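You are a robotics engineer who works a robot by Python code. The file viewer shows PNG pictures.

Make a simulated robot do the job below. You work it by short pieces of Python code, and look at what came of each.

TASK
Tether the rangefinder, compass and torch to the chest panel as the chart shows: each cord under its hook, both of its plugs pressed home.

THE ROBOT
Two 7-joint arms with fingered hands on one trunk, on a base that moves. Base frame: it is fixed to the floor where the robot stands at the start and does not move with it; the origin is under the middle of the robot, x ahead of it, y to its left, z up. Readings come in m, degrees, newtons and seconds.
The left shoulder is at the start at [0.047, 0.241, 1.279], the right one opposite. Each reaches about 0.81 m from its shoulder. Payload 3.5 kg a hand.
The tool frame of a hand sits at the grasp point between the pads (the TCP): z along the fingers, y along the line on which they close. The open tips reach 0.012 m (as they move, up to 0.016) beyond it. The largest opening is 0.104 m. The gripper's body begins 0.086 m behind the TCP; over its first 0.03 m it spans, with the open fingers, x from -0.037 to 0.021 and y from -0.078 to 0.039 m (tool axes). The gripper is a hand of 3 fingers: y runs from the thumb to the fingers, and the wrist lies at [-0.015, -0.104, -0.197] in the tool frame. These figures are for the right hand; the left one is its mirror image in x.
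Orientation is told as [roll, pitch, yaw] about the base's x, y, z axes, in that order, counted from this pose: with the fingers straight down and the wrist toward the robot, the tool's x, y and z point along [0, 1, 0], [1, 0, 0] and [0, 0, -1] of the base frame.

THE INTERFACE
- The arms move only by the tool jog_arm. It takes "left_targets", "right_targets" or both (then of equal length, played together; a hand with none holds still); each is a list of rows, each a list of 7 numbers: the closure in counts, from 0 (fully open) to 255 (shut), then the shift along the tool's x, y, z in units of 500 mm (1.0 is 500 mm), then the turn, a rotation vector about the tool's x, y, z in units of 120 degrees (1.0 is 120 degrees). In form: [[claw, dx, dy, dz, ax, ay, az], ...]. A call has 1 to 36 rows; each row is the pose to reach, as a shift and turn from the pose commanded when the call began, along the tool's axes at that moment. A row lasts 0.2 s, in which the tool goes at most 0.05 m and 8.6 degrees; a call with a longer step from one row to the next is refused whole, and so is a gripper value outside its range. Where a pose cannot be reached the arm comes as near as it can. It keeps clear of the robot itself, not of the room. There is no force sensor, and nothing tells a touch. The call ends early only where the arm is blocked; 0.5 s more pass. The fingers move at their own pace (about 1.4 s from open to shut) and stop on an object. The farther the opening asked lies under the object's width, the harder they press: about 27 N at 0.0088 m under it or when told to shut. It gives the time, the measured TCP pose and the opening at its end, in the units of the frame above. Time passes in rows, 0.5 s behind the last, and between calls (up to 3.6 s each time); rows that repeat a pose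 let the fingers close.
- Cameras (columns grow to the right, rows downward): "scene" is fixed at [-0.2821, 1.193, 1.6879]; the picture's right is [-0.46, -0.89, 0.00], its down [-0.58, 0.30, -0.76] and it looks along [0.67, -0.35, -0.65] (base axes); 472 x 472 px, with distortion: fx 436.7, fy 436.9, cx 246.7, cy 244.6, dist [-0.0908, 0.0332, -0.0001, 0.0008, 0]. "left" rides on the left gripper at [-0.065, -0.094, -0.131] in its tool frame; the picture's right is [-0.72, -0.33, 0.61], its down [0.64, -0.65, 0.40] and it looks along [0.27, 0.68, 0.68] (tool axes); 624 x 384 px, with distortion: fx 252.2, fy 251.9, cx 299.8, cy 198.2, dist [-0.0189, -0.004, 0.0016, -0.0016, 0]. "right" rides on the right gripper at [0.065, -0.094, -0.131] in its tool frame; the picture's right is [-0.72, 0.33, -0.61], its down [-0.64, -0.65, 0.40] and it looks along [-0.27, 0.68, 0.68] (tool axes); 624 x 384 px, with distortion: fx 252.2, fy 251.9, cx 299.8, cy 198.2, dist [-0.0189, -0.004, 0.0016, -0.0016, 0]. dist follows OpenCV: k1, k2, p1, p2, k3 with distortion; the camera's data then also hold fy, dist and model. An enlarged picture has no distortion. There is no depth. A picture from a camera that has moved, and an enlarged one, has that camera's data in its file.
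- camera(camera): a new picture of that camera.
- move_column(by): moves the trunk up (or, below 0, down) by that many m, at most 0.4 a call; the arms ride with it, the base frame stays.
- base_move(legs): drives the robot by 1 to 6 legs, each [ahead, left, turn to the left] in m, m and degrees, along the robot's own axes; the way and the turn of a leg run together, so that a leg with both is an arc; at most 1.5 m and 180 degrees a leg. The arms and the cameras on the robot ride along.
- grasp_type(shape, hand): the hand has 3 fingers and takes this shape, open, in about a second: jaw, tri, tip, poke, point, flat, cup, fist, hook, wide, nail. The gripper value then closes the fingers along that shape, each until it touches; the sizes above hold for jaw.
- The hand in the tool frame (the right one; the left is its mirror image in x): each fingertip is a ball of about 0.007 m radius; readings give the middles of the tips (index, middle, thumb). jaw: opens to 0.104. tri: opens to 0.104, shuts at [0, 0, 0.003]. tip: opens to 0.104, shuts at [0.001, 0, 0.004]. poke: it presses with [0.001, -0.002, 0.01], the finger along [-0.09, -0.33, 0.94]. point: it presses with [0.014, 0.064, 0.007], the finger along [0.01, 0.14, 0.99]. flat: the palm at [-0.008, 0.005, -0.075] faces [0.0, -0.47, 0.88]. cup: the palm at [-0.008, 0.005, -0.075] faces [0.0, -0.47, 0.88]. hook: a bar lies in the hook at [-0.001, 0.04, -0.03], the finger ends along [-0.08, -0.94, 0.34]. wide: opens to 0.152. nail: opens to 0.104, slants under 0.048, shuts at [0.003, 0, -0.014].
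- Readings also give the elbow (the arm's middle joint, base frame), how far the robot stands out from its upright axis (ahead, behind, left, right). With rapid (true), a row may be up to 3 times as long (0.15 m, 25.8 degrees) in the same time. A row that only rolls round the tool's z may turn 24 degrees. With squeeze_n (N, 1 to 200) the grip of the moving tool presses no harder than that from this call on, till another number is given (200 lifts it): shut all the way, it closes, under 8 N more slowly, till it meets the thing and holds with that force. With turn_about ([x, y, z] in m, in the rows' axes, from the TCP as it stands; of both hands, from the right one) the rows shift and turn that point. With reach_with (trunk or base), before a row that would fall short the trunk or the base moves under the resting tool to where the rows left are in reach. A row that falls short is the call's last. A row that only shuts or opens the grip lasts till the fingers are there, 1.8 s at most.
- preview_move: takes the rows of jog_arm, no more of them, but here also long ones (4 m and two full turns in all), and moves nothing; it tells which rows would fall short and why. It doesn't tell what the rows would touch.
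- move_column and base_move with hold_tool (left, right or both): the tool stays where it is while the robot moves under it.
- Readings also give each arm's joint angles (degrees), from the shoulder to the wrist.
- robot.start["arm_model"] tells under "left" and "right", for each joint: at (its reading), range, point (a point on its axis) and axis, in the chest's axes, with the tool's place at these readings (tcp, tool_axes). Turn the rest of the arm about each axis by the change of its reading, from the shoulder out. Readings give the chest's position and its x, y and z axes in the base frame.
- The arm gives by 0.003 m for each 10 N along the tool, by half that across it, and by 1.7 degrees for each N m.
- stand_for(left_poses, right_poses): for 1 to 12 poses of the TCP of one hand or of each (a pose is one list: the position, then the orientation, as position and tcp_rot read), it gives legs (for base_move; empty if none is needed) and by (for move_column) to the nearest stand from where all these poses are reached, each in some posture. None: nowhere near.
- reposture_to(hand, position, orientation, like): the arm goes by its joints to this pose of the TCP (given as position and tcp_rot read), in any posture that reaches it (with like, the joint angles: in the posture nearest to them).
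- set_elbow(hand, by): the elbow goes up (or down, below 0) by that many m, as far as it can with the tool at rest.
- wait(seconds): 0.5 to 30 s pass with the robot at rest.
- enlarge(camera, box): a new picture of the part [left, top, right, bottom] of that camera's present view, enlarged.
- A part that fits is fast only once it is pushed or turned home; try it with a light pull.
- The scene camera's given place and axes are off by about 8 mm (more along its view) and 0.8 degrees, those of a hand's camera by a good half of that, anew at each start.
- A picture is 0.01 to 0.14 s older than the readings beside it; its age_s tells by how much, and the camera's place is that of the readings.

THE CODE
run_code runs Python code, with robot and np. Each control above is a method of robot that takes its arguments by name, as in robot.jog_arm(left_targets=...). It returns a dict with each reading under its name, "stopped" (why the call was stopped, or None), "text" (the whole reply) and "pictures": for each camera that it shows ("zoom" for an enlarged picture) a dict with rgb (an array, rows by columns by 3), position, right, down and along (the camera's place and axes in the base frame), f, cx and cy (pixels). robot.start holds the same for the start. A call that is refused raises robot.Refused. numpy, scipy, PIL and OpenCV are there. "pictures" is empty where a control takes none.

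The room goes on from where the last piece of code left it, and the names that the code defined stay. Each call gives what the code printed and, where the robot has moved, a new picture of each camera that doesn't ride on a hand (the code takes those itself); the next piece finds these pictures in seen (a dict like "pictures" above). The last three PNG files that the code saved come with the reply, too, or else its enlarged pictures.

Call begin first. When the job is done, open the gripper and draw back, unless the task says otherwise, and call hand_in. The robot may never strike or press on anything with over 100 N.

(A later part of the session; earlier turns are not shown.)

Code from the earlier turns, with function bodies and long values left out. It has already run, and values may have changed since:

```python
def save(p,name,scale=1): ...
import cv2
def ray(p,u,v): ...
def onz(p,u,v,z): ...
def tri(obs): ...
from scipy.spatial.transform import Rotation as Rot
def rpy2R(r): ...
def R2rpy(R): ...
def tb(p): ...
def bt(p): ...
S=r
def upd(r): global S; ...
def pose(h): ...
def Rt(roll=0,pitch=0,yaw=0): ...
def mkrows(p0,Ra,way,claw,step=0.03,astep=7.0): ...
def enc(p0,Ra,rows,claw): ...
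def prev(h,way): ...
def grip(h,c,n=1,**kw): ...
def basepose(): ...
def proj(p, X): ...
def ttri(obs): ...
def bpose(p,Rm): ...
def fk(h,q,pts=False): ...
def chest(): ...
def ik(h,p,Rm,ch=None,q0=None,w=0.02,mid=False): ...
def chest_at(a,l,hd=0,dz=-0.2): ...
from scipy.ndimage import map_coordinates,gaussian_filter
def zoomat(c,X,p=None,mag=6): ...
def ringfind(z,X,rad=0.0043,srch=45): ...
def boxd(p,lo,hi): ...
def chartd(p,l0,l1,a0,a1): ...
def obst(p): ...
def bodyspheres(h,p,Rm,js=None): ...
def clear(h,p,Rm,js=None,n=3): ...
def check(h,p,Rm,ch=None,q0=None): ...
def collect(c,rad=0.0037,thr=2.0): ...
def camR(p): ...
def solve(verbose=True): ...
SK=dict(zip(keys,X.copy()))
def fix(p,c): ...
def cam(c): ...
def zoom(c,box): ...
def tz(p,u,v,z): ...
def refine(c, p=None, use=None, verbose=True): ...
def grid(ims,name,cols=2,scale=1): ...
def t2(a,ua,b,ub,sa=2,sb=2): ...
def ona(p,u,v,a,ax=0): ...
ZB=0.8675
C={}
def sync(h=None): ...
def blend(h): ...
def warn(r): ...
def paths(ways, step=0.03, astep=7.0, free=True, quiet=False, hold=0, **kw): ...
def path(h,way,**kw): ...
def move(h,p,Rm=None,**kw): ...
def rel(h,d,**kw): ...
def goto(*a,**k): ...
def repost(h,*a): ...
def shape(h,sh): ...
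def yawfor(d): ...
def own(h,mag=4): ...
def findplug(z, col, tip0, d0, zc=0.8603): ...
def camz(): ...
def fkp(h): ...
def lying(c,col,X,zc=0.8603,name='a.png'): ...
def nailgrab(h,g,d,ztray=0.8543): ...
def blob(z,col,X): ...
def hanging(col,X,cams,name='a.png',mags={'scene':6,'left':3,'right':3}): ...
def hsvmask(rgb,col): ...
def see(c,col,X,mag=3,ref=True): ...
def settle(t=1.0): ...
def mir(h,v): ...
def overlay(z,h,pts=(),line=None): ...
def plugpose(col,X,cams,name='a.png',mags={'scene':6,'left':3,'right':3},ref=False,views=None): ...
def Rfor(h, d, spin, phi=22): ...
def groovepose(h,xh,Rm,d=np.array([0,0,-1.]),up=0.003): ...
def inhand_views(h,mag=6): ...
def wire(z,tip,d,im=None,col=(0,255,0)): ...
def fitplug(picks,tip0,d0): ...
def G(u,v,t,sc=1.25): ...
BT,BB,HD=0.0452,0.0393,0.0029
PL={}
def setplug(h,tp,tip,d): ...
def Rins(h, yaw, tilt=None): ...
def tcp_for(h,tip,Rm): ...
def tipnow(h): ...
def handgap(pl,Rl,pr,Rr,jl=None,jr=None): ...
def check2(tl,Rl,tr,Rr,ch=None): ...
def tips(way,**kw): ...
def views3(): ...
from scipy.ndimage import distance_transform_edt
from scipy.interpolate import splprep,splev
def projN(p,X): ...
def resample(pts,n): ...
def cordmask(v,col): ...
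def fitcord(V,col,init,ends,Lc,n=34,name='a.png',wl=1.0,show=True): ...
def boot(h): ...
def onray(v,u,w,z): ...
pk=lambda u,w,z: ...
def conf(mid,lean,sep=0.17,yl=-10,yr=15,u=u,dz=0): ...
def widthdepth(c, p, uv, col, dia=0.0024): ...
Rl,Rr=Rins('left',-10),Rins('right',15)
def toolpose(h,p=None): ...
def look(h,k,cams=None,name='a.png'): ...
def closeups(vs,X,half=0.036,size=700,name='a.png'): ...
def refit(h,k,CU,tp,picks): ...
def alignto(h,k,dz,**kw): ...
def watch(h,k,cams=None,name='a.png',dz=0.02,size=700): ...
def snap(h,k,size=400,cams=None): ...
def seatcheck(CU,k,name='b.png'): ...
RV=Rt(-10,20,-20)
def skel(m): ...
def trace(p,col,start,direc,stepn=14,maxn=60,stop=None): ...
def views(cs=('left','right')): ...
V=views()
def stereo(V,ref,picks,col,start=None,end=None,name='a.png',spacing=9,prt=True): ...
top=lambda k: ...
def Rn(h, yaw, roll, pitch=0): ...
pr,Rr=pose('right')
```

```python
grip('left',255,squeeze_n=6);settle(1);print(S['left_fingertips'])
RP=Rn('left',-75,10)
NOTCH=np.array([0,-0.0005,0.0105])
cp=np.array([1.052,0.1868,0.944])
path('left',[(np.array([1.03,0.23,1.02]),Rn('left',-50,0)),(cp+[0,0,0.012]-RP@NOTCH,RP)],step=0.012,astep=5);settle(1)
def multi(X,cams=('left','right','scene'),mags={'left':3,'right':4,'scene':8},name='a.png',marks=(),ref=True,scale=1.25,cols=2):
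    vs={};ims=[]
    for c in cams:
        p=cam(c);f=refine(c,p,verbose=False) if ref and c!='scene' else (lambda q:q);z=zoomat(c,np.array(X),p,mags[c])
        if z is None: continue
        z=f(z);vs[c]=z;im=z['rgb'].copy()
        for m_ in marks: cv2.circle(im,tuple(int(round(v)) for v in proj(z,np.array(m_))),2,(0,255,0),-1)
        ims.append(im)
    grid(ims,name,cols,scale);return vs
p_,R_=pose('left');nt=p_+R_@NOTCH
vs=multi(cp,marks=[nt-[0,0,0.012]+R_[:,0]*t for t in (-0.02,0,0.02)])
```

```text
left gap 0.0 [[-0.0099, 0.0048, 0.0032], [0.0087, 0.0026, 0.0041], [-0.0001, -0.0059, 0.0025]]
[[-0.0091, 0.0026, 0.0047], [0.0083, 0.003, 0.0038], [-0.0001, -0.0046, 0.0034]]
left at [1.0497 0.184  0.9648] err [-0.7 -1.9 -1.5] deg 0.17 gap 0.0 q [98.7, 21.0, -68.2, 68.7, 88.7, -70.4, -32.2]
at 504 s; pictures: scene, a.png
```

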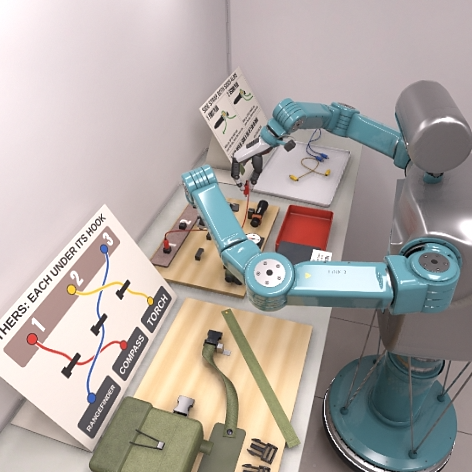

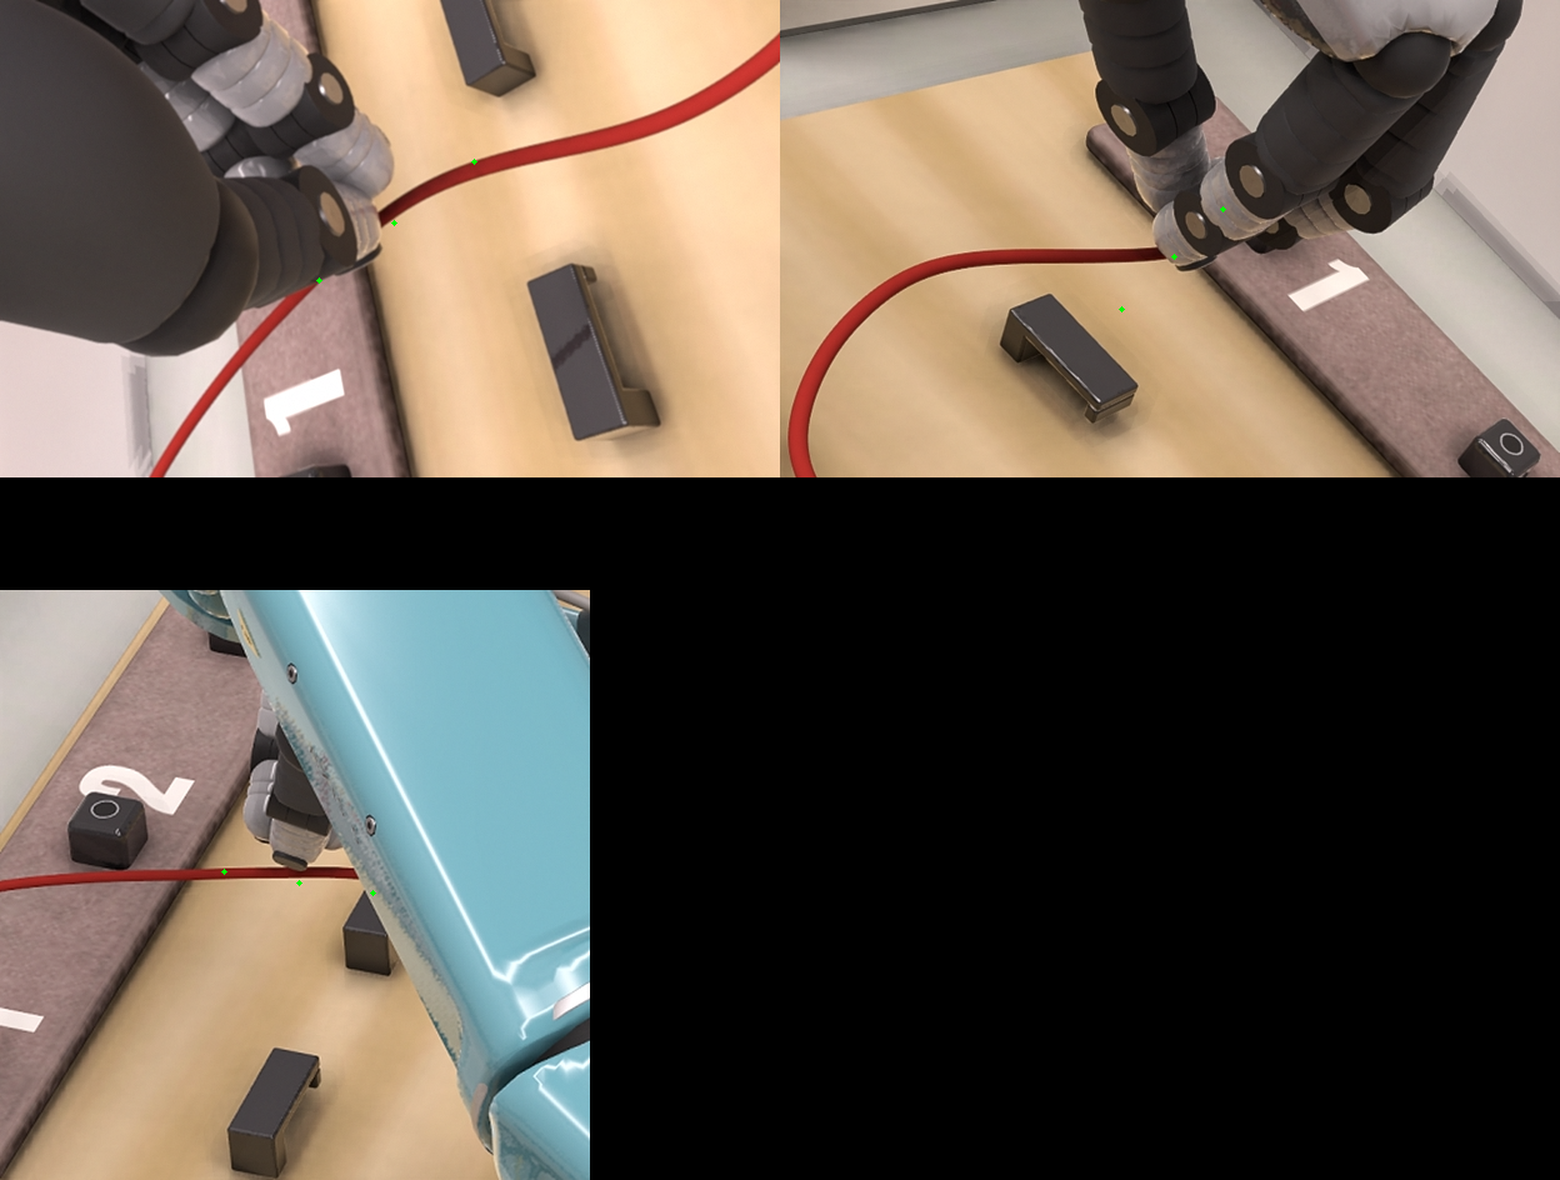

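```python
def cordnear(vs,col,X,span=0.025,ax=0):
    # cord centre in planes a=const near X, by the best match of all views
    DT={c:distance_transform_edt(~cordmask(v,col)) for c,v in vs.items()};out=[]
    for t in np.arange(-span,span+1e-6,span/2):
        g1,g2=np.meshgrid(np.arange(-0.02,0.0201,0.0004),np.arange(-0.02,0.0201,0.0004));Q=np.zeros((g1.size,3));Q[:,ax]=t;Q[:,1-ax]=g1.ravel();Q[:,2]=g2.ravel();Q+=X;cs=[]
        for c,D in DT.items():
            w,z=projN(vs[c],Q);cs.append(np.minimum(map_coordinates(D,[w[:,1],w[:,0]],order=1,mode='constant',cval=99)*z/vs[c]['f']*1000,2))
        cs=np.array(cs);i=cs.sum(0).argmin();out.append(Q[i]);print(Q[i],np.round(cs[:,i],1))
    return np.array(out)
cordnear(vs,'red',cp,0.03)
grip('left',245);settle(0.5);print(S['left_fingertips'],nt)
```

```text
[1.022  0.188  0.9532] [0.  0.1 2. ]
[1.037  0.1852 0.9496] [0.  0.1 0. ]
[1.052  0.184  0.9448] [0. 2. 0.]
[1.067  0.1924 0.9484] [1.3 2.  0.2]
[1.082  0.19   0.9424] [0.1 2.  0. ]
left gap 0.0052 [[-0.0085, 0.009, 0.004], [0.0092, 0.0086, 0.0031], [0.0004, -0.0105, 0.0033]]
[[-0.0085, 0.009, 0.004], [0.0092, 0.0086, 0.0031], [0.0004, -0.0105, 0.0033]] [1.0513 0.1852 0.955 ]
at 505 s; pictures: scene
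```

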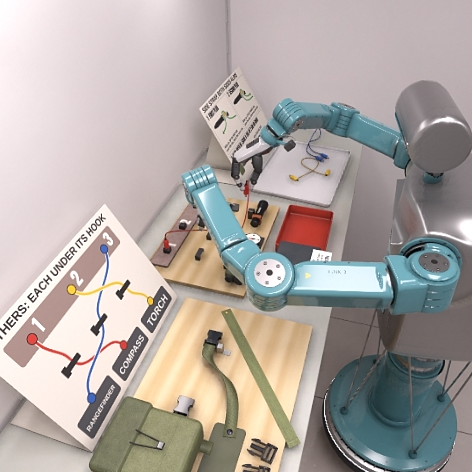

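```python
grip('left',255,squeeze_n=2);settle(2);print(S['left_fingertips'])
def notchto(h,X,Rm=None,**kw):
    Rm=C[h][1] if Rm is None else Rm
    return move(h,np.array(X)-Rm@NOTCH,Rm,**kw)
notchto('left',[1.052,0.1855,0.953],Rn('left',-82,5),step=0.004,quiet=True)
notchto('left',[1.052,0.1855,0.938],step=0.004,quiet=True)
notchto('left',[1.057,0.182,0.922],step=0.004);settle(0.5)
vs=multi([1.057,0.182,0.915],mags={'left':2.5,'right':2.5,'scene':6})
```

```text
left gap 0.0 [[-0.0096, 0.0028, 0.0037], [0.0095, 0.004, 0.0038], [0.0001, -0.0072, 0.0018]]
[[-0.0096, 0.0028, 0.0037], [0.0089, 0.0028, 0.0037], [0.0001, -0.0072, 0.0018]]
left at [1.0564 0.1824 0.9321] err [ 0.3  1.  -0.4] deg 0.11 gap 0.0 q [96.9, 15.8, -68.1, 54.6, 96.4, -73.1, -47.8]
at 512 s; pictures: scene, a.png
```

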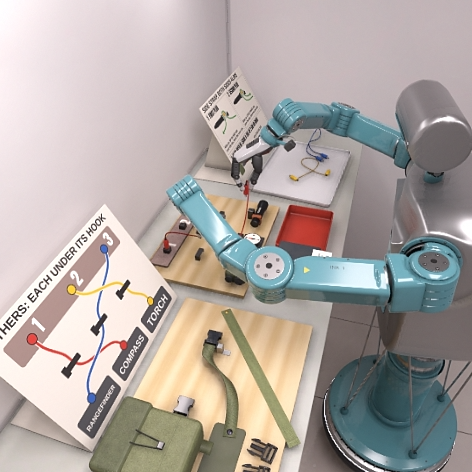

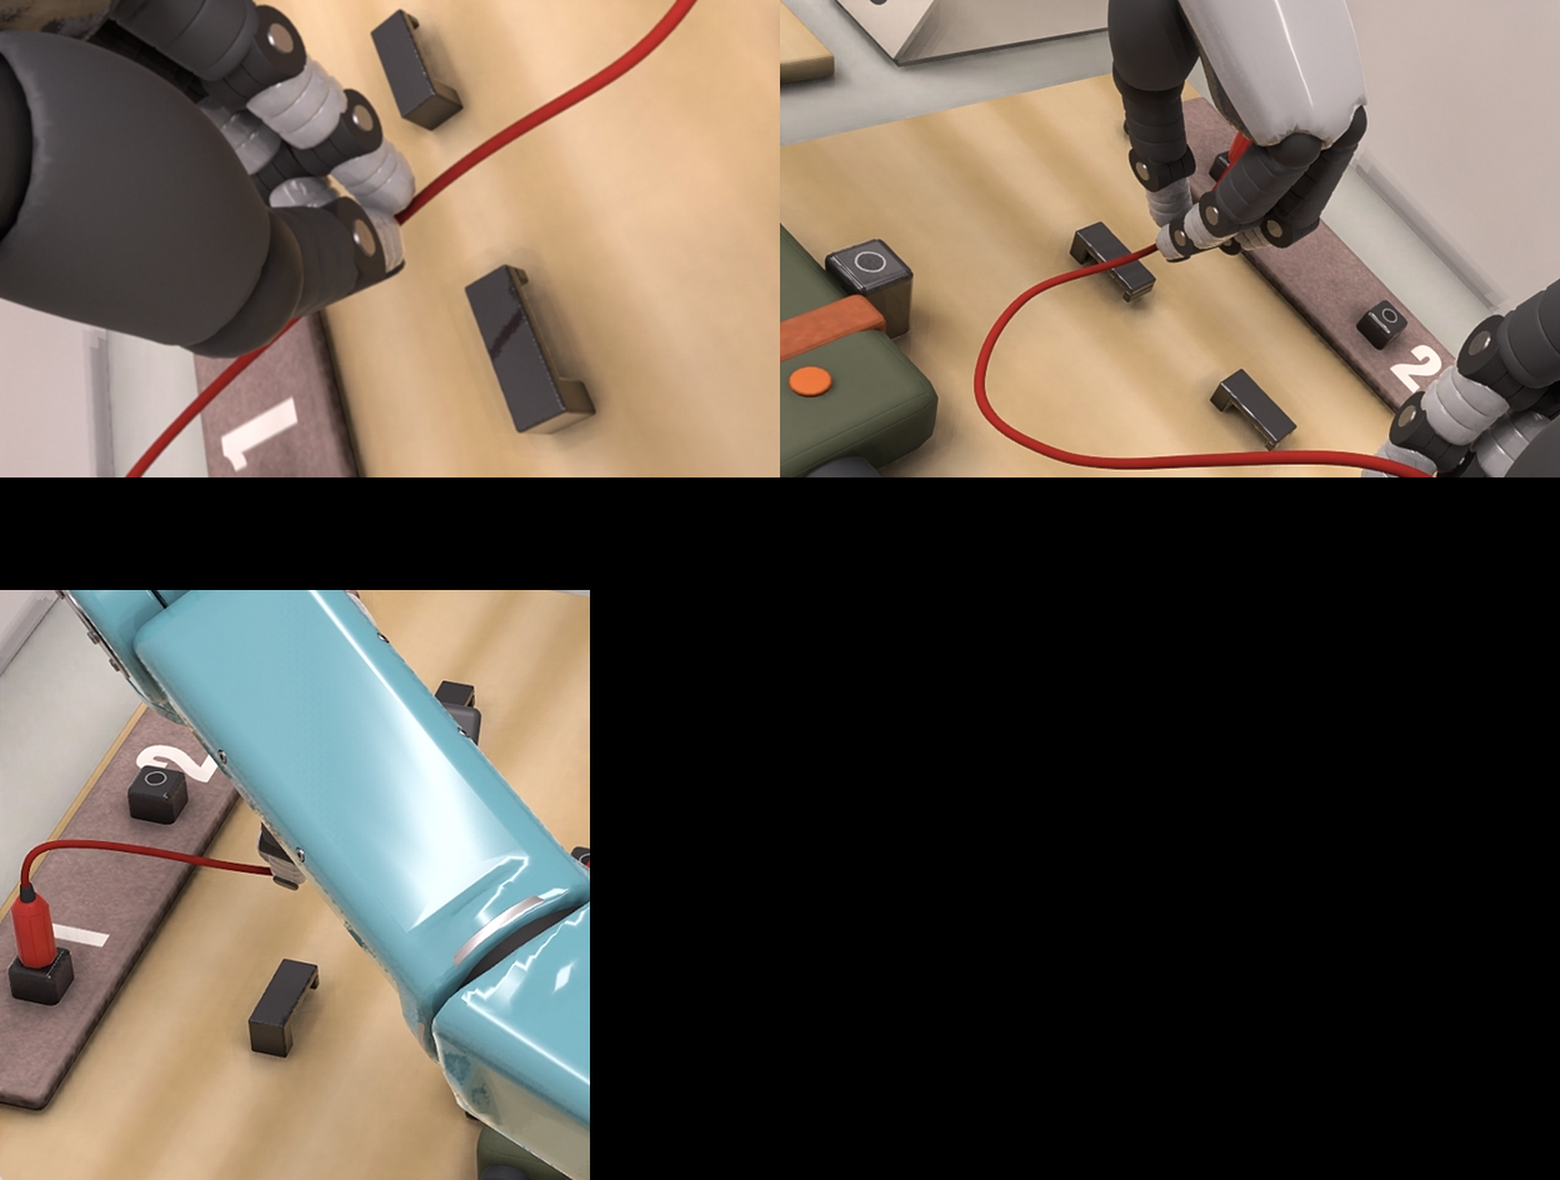

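```python
RP=Rn('left',-78,10)
Rr2=Rins('right',0)
wl=[(np.array([1.068,0.174,0.900])-RP@NOTCH,RP),(np.array([1.082,0.168,0.880])-RP@NOTCH,RP)]
wr=[(tcp_for('right',[0.985,0.04,0.96],Rr2),Rr2),(tcp_for('right',[0.995,0.03,0.94],Rr2),Rr2)]
for a_,b_ in zip(wl,wr): print(handgap(*a_,*b_,ik('left',*a_)[2],ik('right',*b_)[2]))
paths({'left':wl,'right':wr},step=0.004);settle(0.5)
vs=multi([1.056,0.175,0.875],mags={'left':2,'right':2.5,'scene':6});save(cam('right'),'b.png',1.5)
```

```text
(0.103, 'knuck', 'mid')
(0.108, 'knuck', 'mid')
left at [1.0792 0.1667 0.8902] err [-1.1 -0.4 -0.1] deg 0.22 gap 0.0 q [93.4, 12.9, -69.9, 52.3, 90.1, -64.6, -46.9]
right at [0.9919 0.0257 0.9748] err [-0.7 -0.5  0.3] deg 0.05 gap 0.0033 q [99.7, 34.2, -73.1, 104.3, 58.0, -83.5, 68.7]
at 515 s; pictures: scene, a.png, b.png
```

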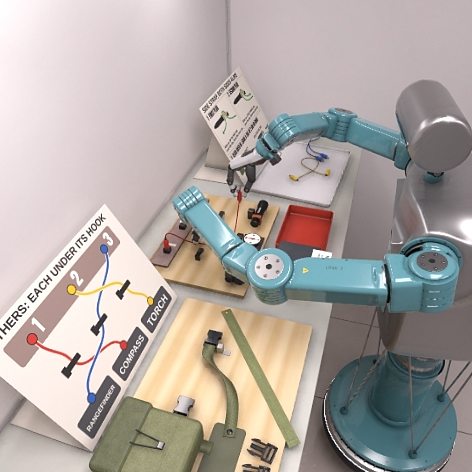

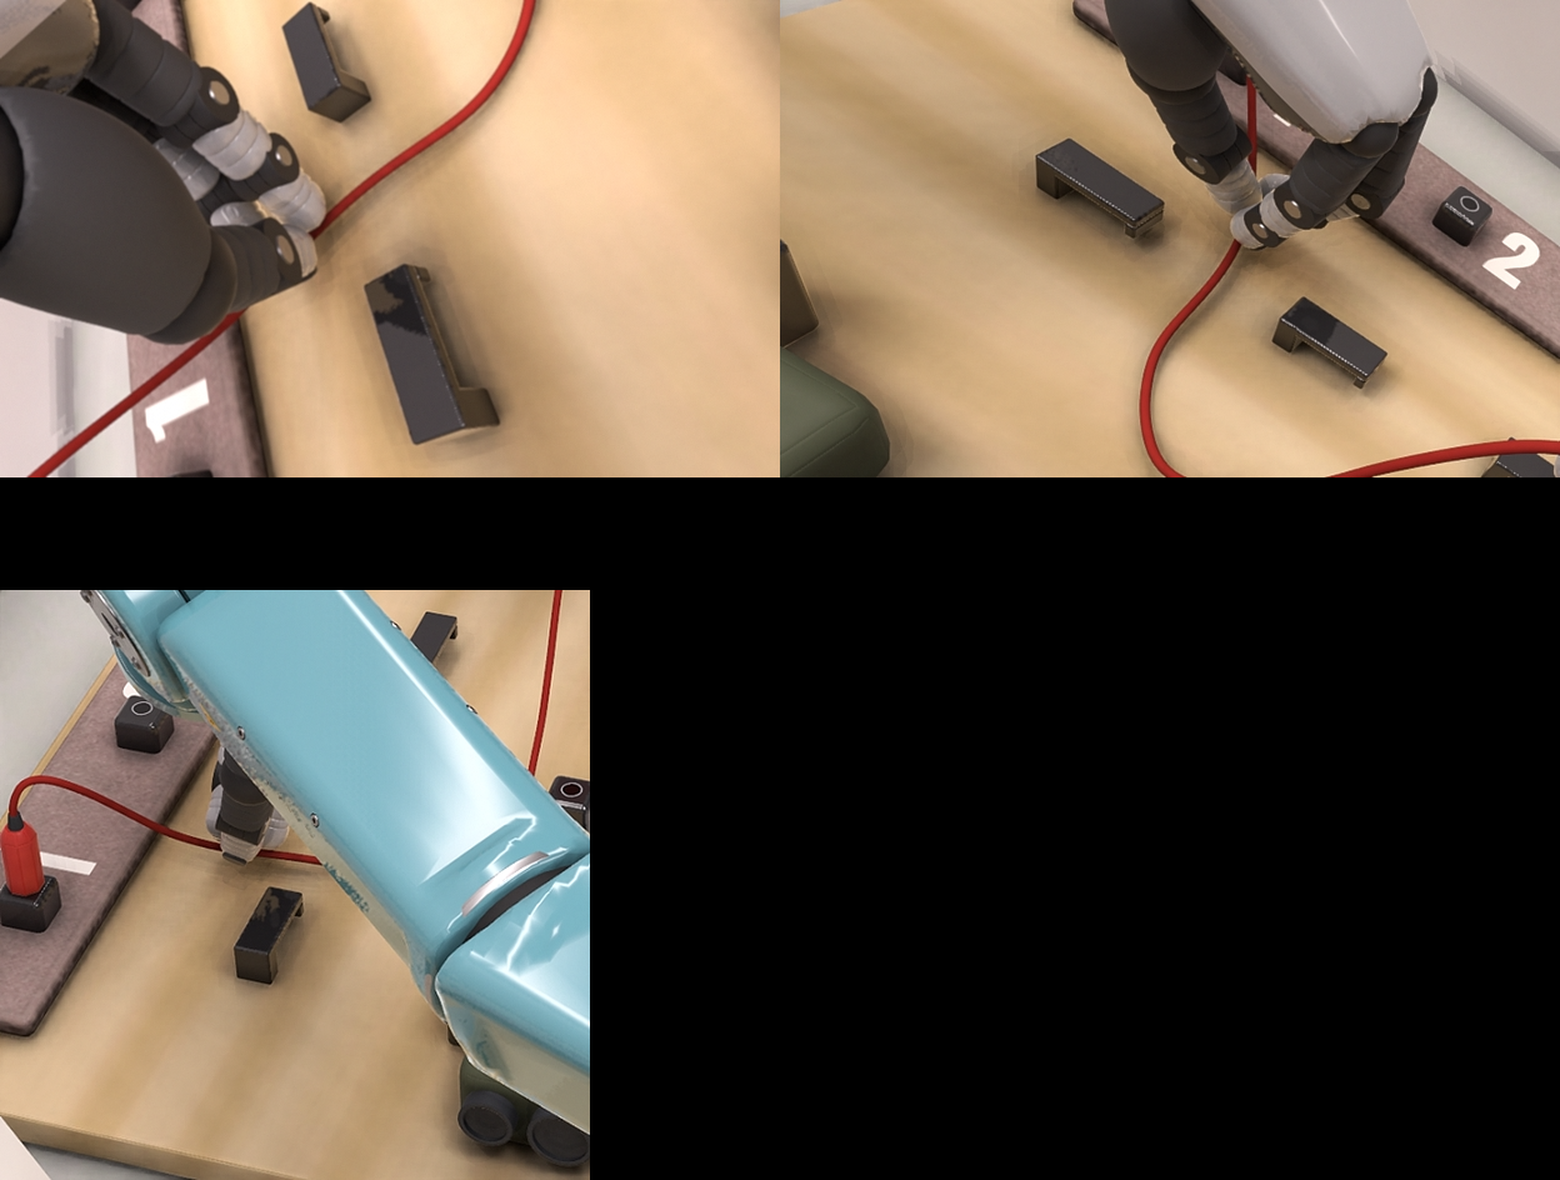

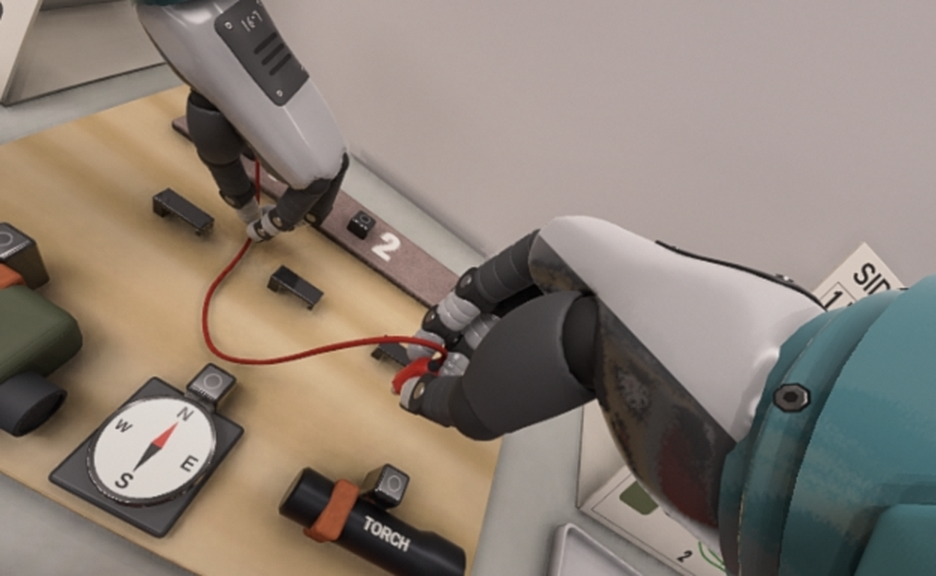

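```python
notchto('left',[1.083,0.170,0.8732],step=0.003);settle(0.5)
vs=multi([1.056,0.175,0.875],mags={'left':2,'right':2.5,'scene':6})
cordnear({c:vs[c] for c in ('left','right')},'red',np.array([1.04,0.16,0.88]),0.03);
```

```text
left at [1.0801 0.1691 0.8841] err [-1.2 -0.1  0.6] deg 0.17 gap 0.0 q [92.8, 13.0, -69.8, 51.9, 90.1, -64.2, -47.8]
[1.01   0.1492 0.8696] [0.  0.2]
[1.025  0.1568 0.8696] [0.  0.1]
[1.04   0.1596 0.87  ] [0.1 0.2]
[1.055  0.1616 0.87  ] [0.1 0.3]
[1.07   0.1668 0.8724] [0. 0.]
at 517 s; pictures: scene, a.png
```

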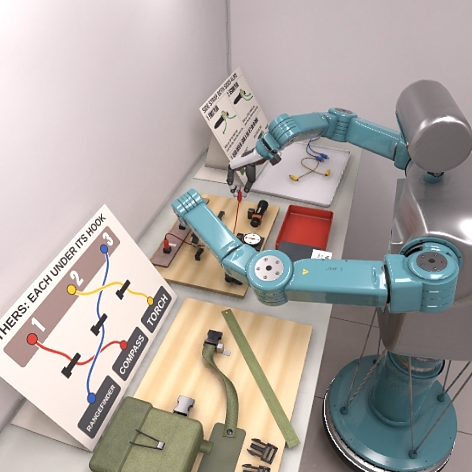

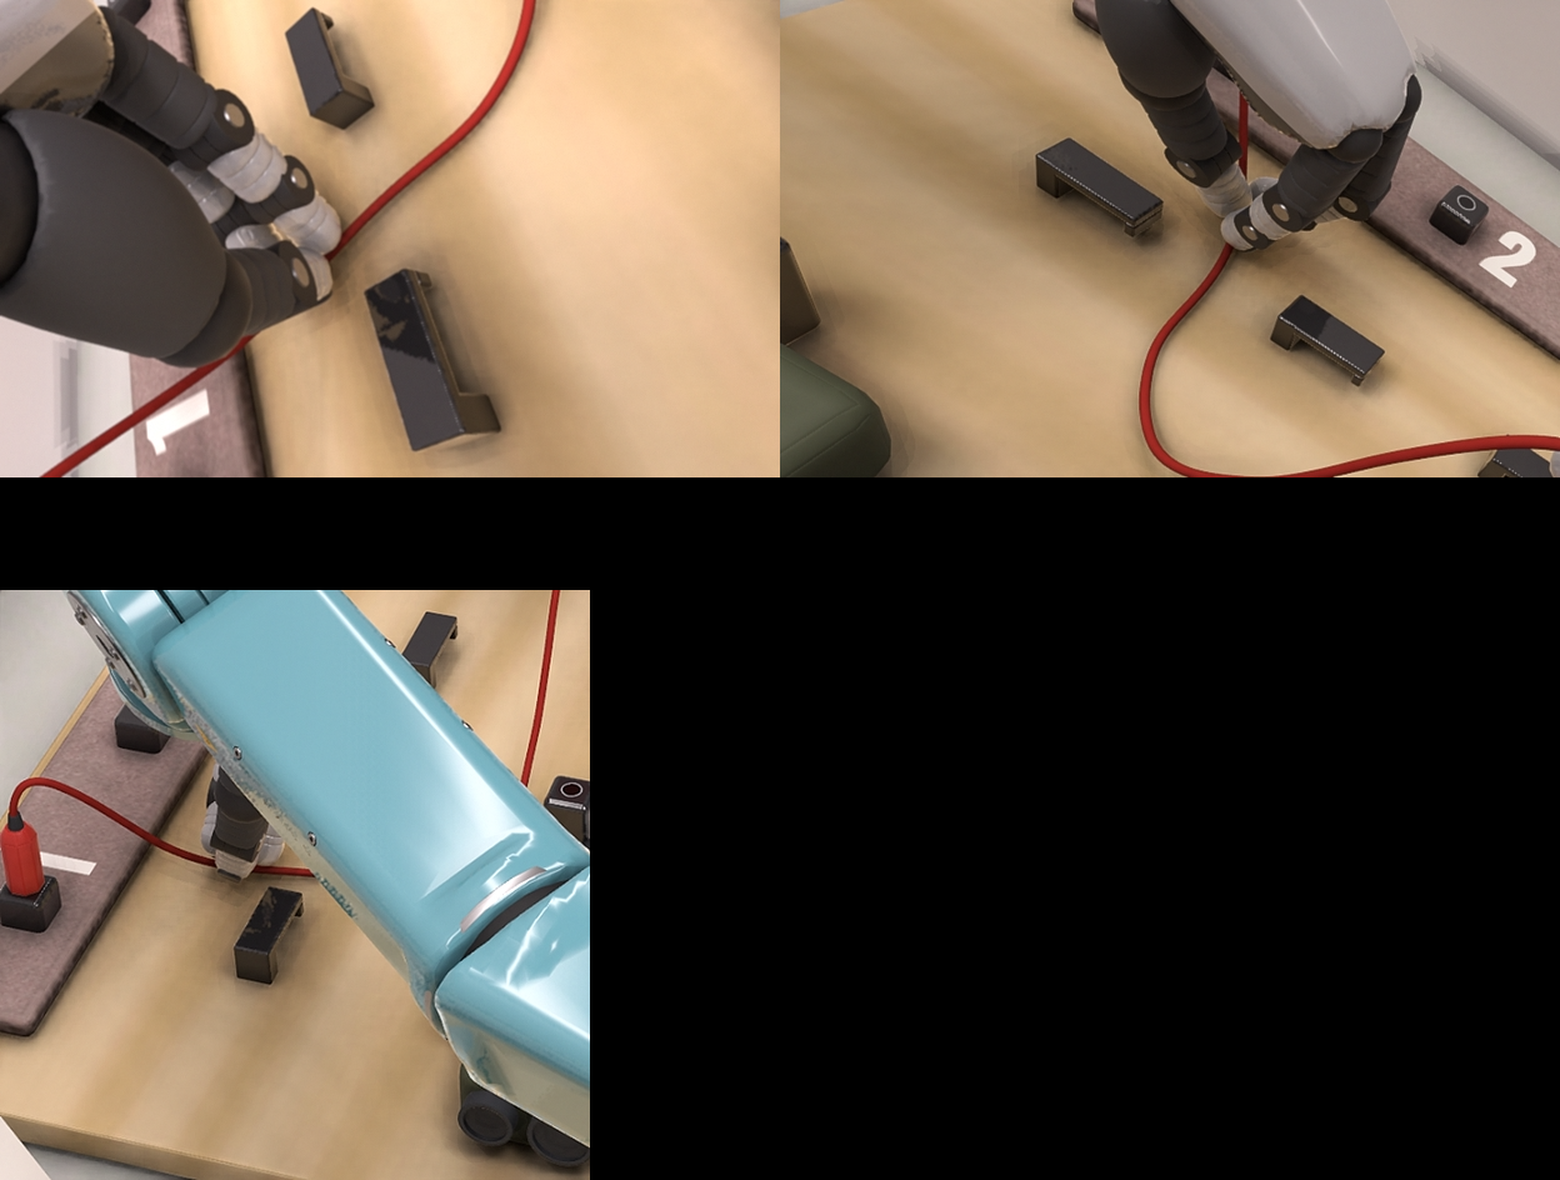

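```python
RP2=Rn('left',-84,10)
wl=[(np.array([1.0865,0.180,0.8732])-RP2@NOTCH,RP2),(np.array([1.0865,0.198,0.8732])-RP2@NOTCH,RP2)]
wr=[(tcp_for('right',[0.995,0.045,0.94],Rr2),Rr2),(tcp_for('right',[0.995,0.07,0.94],Rr2),Rr2)]
paths({'left':wl,'right':wr},step=0.003);settle(0.5)
vs=multi([1.056,0.195,0.875],mags={'left':3,'right':4,'scene':8})
cordnear({c:vs[c] for c in ('left','right')},'red',np.array([1.04,0.185,0.88]),0.03);
```

```text
left at [1.0841 0.1981 0.8845] err [-0.6  0.7  1. ] deg 0.37 gap 0.0 q [92.4, 14.4, -66.9, 48.2, 93.4, -68.4, -59.0]
right at [0.9908 0.0656 0.9751] err [-1.9 -0.7  0.6] deg 0.05 gap 0.0058 q [100.2, 27.4, -73.7, 101.4, 56.1, -85.5, 71.8]
[1.01   0.1842 0.8688] [0.1 0.2]
[1.025  0.1886 0.8692] [0.1 0.2]
[1.04   0.189  0.8696] [0.1 0. ]
[1.055 0.189 0.868] [0.1 1.8]
[1.07   0.1934 0.8724] [0.2 0.2]
at 521 s; pictures: scene, a.png
```

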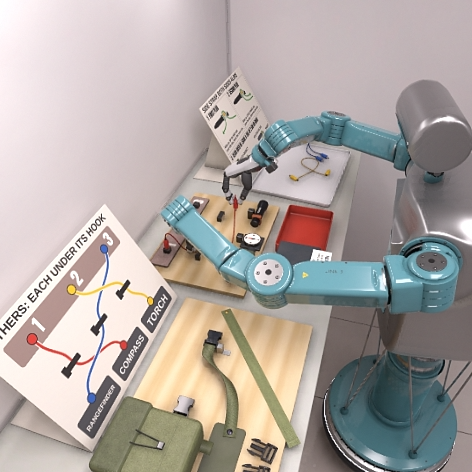

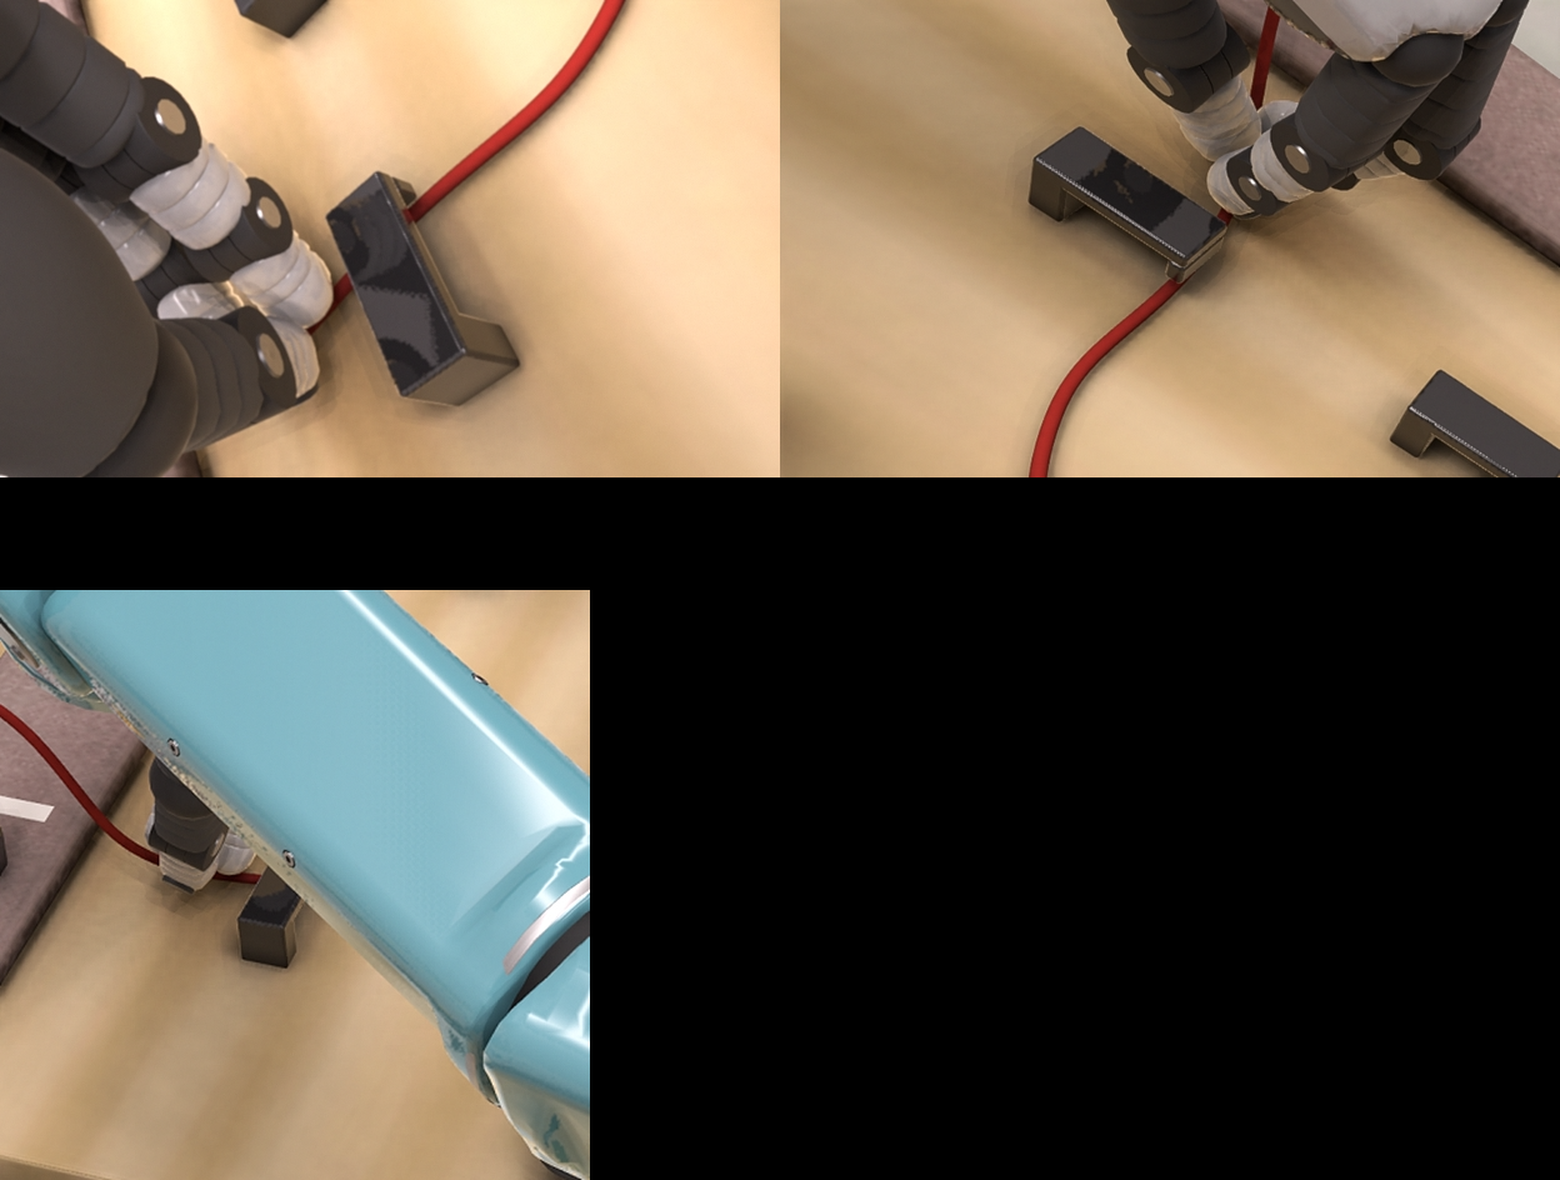

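```python
wl=[(np.array([1.0865,0.210,0.8732])-RP2@NOTCH,RP2),(np.array([1.0865,0.220,0.8732])-RP2@NOTCH,RP2)]
Rr3=Rins('right',-5)
wr=[(tcp_for('right',[0.985,0.095,0.935],Rr2),Rr2),(tcp_for('right',SK['co']+[0,0,0.02],Rr3),Rr3)]
for a_,b_ in zip(wl,wr): print(handgap(*a_,*b_,ik('left',*a_)[2],ik('right',*b_)[2]))
paths({'left':wl,'right':wr},step=0.003);settle(0.5)
vs=multi([1.056,0.195,0.875],mags={'left':3,'right':4,'scene':8},cams=('left','right'))
V=views();grid([V['left'],V['right']],'b.png',2,1.3)
CU=watch('right','co',cams=('left','right','scene'),name='c.png',dz=0.035)
```

```text
(0.095, 'knuck', 'mid')
(0.097, 'knuck', 'knuck')
left at [1.0854 0.2203 0.8833] err [ 0.6  1.  -0.2] deg 0.37 gap 0.0 q [91.8, 17.0, -66.0, 49.4, 93.8, -69.5, -60.5]
right at [0.9652 0.107  0.9475] err [-0.4 -0.5  1.2] deg 0.06 gap 0.005 q [98.7, 21.1, -77.6, 104.7, 50.6, -90.9, 85.4]
at 526 s; pictures: scene, a.png, b.png, c.png
```

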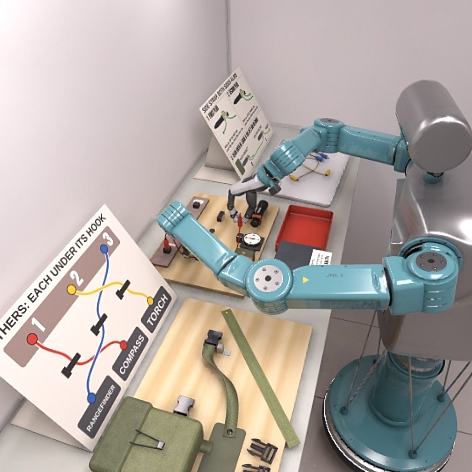

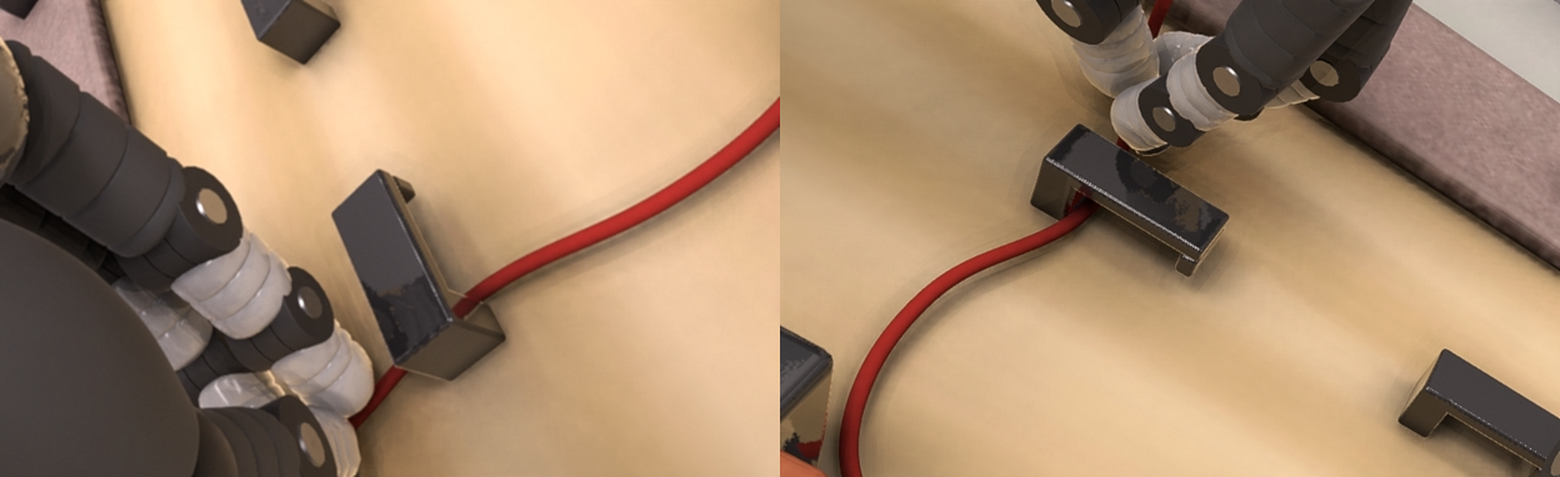

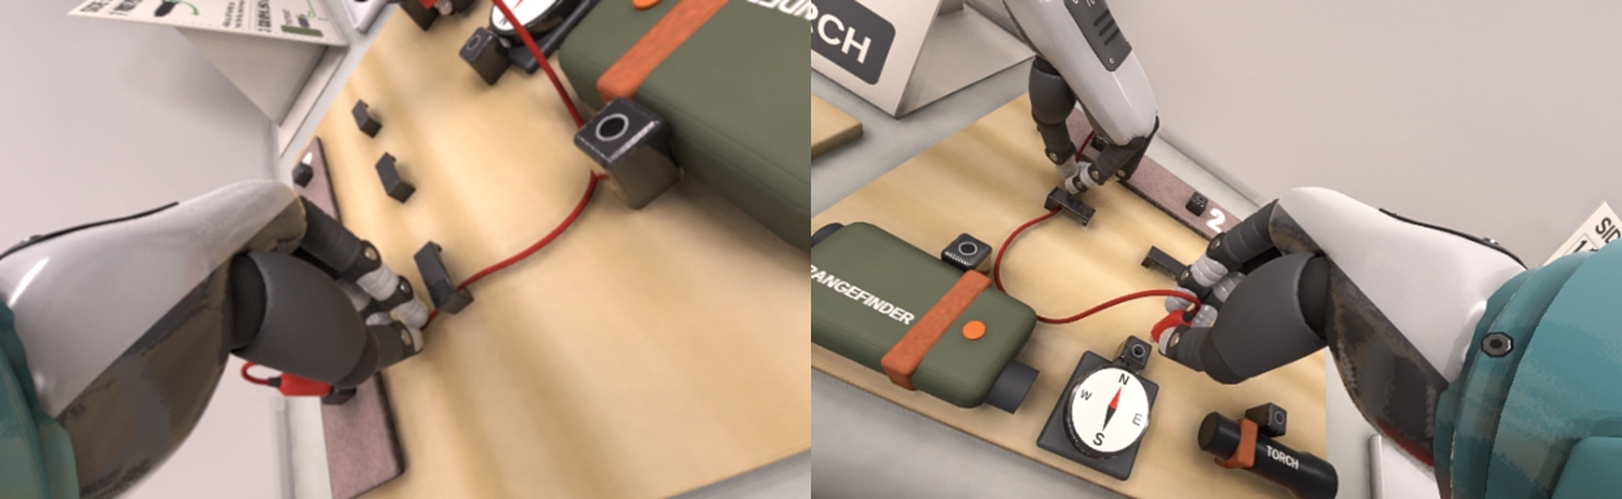

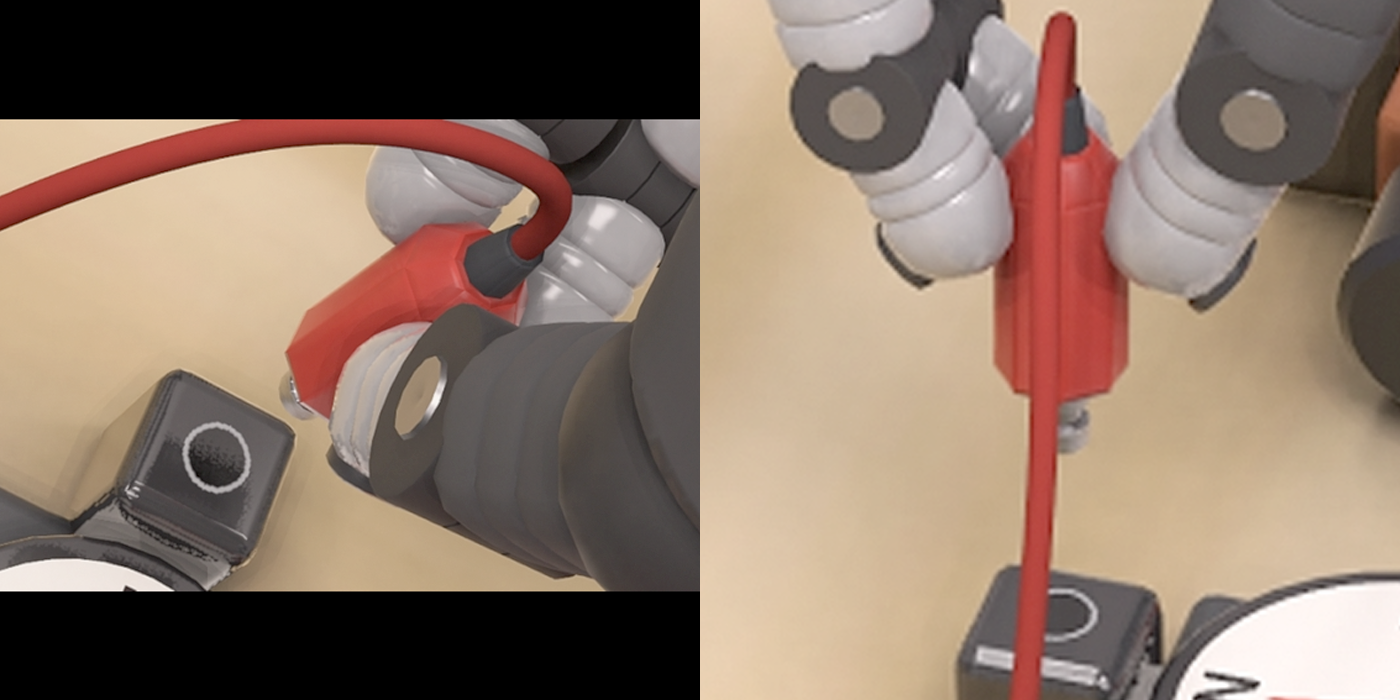

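```python
tip,d=refit('right','co',CU,(C['right'][0],C['right'][1]),{'right':[(527,247),(492,272),(304,395)],'scene':[(1064,95),(1063,137),(1065,427)]})
alignto('right','co',0.004,step=0.004);settle(1)
CU=watch('right','co',cams=('left','right','scene'),dz=0.015,size=600)
```

```text
res px [-1.9  1.2 -1.8 -0.2  1.6  1.3 -1.1 -5.7  0.   0.6 -1.1  2.4]
right tip in tool [-0.001   0.0002  0.0333] dir in tool [-0.0854 -0.0432  0.9954] world dir [-0.0096  0.0535 -0.9985]
tip - socket mm [-1.32 -0.19 21.69]
right at [0.9654 0.1094 0.9271] err [-1.1  0.1 -1.9] deg 0.26 gap 0.005 q [97.9, 19.3, -80.0, 103.8, 48.1, -91.7, 85.5]
at 528 s; pictures: scene, a.png
```

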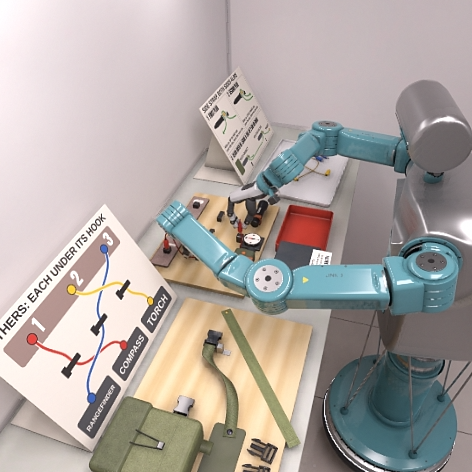

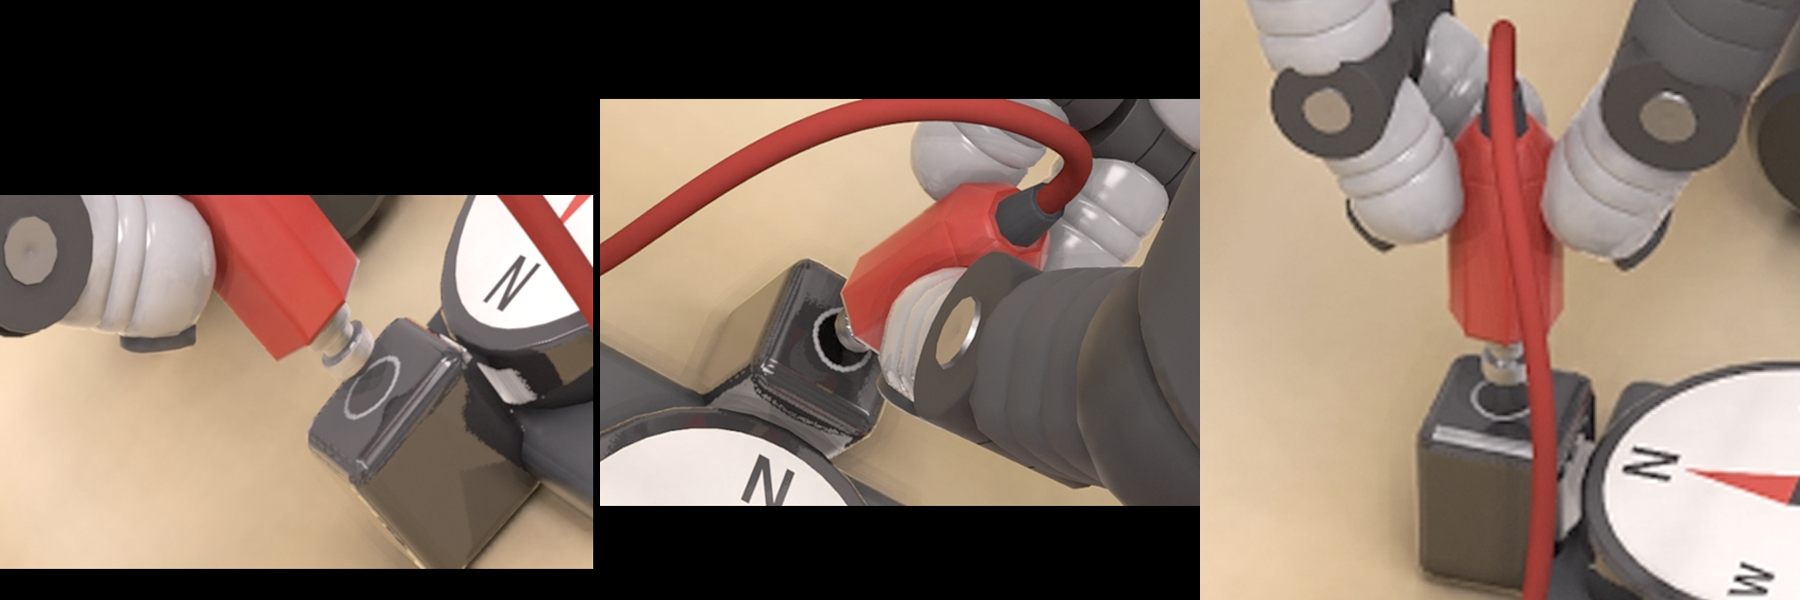

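```python
def refit(h,k,CU,picks):
    pk_=[];size=list(CU.values())[0]['rgb'].shape[1]
    for c,ps in picks.items():
        off=size*list(CU).index(c)
        for s_,uv in zip((BT,BB,HD),ps):
            if uv is not None: pk_.append((CU[c],s_,(uv[0]-off,uv[1]),1))
    tp=(C[h][0],C[h][1]);tip,d=fitplug(pk_,tp[0]+tp[1]@PL[h][0],tp[1]@PL[h][1])
    setplug(h,tp,tip,d);print('tip - socket mm',np.round((tip-SK[k])*1000,2));return tip,d
def snap(h,k,size=400,cams=None,dz=0.02):
    cu=watch(h,k,cams=cams,size=size,name='/tmp/t.jpg',dz=dz);return [(255*(q['rgb']/255.)**0.7).astype(np.uint8) for q in cu.values()]
def press(h,k,dzs,sq=18,cams=None):
    rows=[]
    for dz in dzs:
        alignto(h,k,dz,step=0.002,squeeze_n=sq,quiet=True);settle(0.5);rows.append(snap(h,k,cams=cams,dz=0.01));print(dz,np.round((fkp(h)-C[h][0])*1000,1),S[h+'_fingertips'])
    grid([r[i] for i in range(len(rows[0])) for r in rows],'a.png',len(rows),1.0)
tip,d=refit('right','co',CU,{'left':[None,None,(347,346)],'right':[(1050,199),(1022,221),(856,329)],'scene':[None,(1504,122),(1506,363)]})
alignto('right','co',0.001,step=0.003,quiet=True);print(fkp('right')-C['right'][0])
press('right','co',(-0.004,-0.009,-0.012,-0.0145))
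```

```text
res px [ 3.7  0.6  0.8  1.3 -1.8 -0.6  2.1 -1.8 -1.  -1.   0.5 -1.4]
right tip in tool [-0.0004 -0.0009  0.034 ] dir in tool [-0.0745 -0.0495  0.996 ] world dir [-0.0054  0.0115 -0.9999]
tip - socket mm [-0.96  0.73  3.32]
[ 0.0008  0.0002 -0.0018]
-0.004 [ 0.9 -0.7 -0.1] [[0.0099, 0.0096, 0.0038], [-0.0091, 0.0069, 0.0031], [-0.0003, -0.0093, 0.0027]]
-0.009 [1.  0.6 2.2] [[0.0081, 0.011, 0.0039], [-0.0096, 0.004, 0.0021], [0.0, -0.0076, 0.0019]]
-0.012 [0.7 0.5 3.8] [[0.0081, 0.011, 0.0039], [-0.0105, 0.0025, 0.0016], [0.0, -0.0076, 0.0019]]
-0.0145 [ 0.9 -0.6  5.6] [[0.0092, 0.0112, 0.0041], [-0.0093, 0.0034, 0.0019], [0.0, -0.0076, 0.0019]]
at 534 s; pictures: scene, a.png
```

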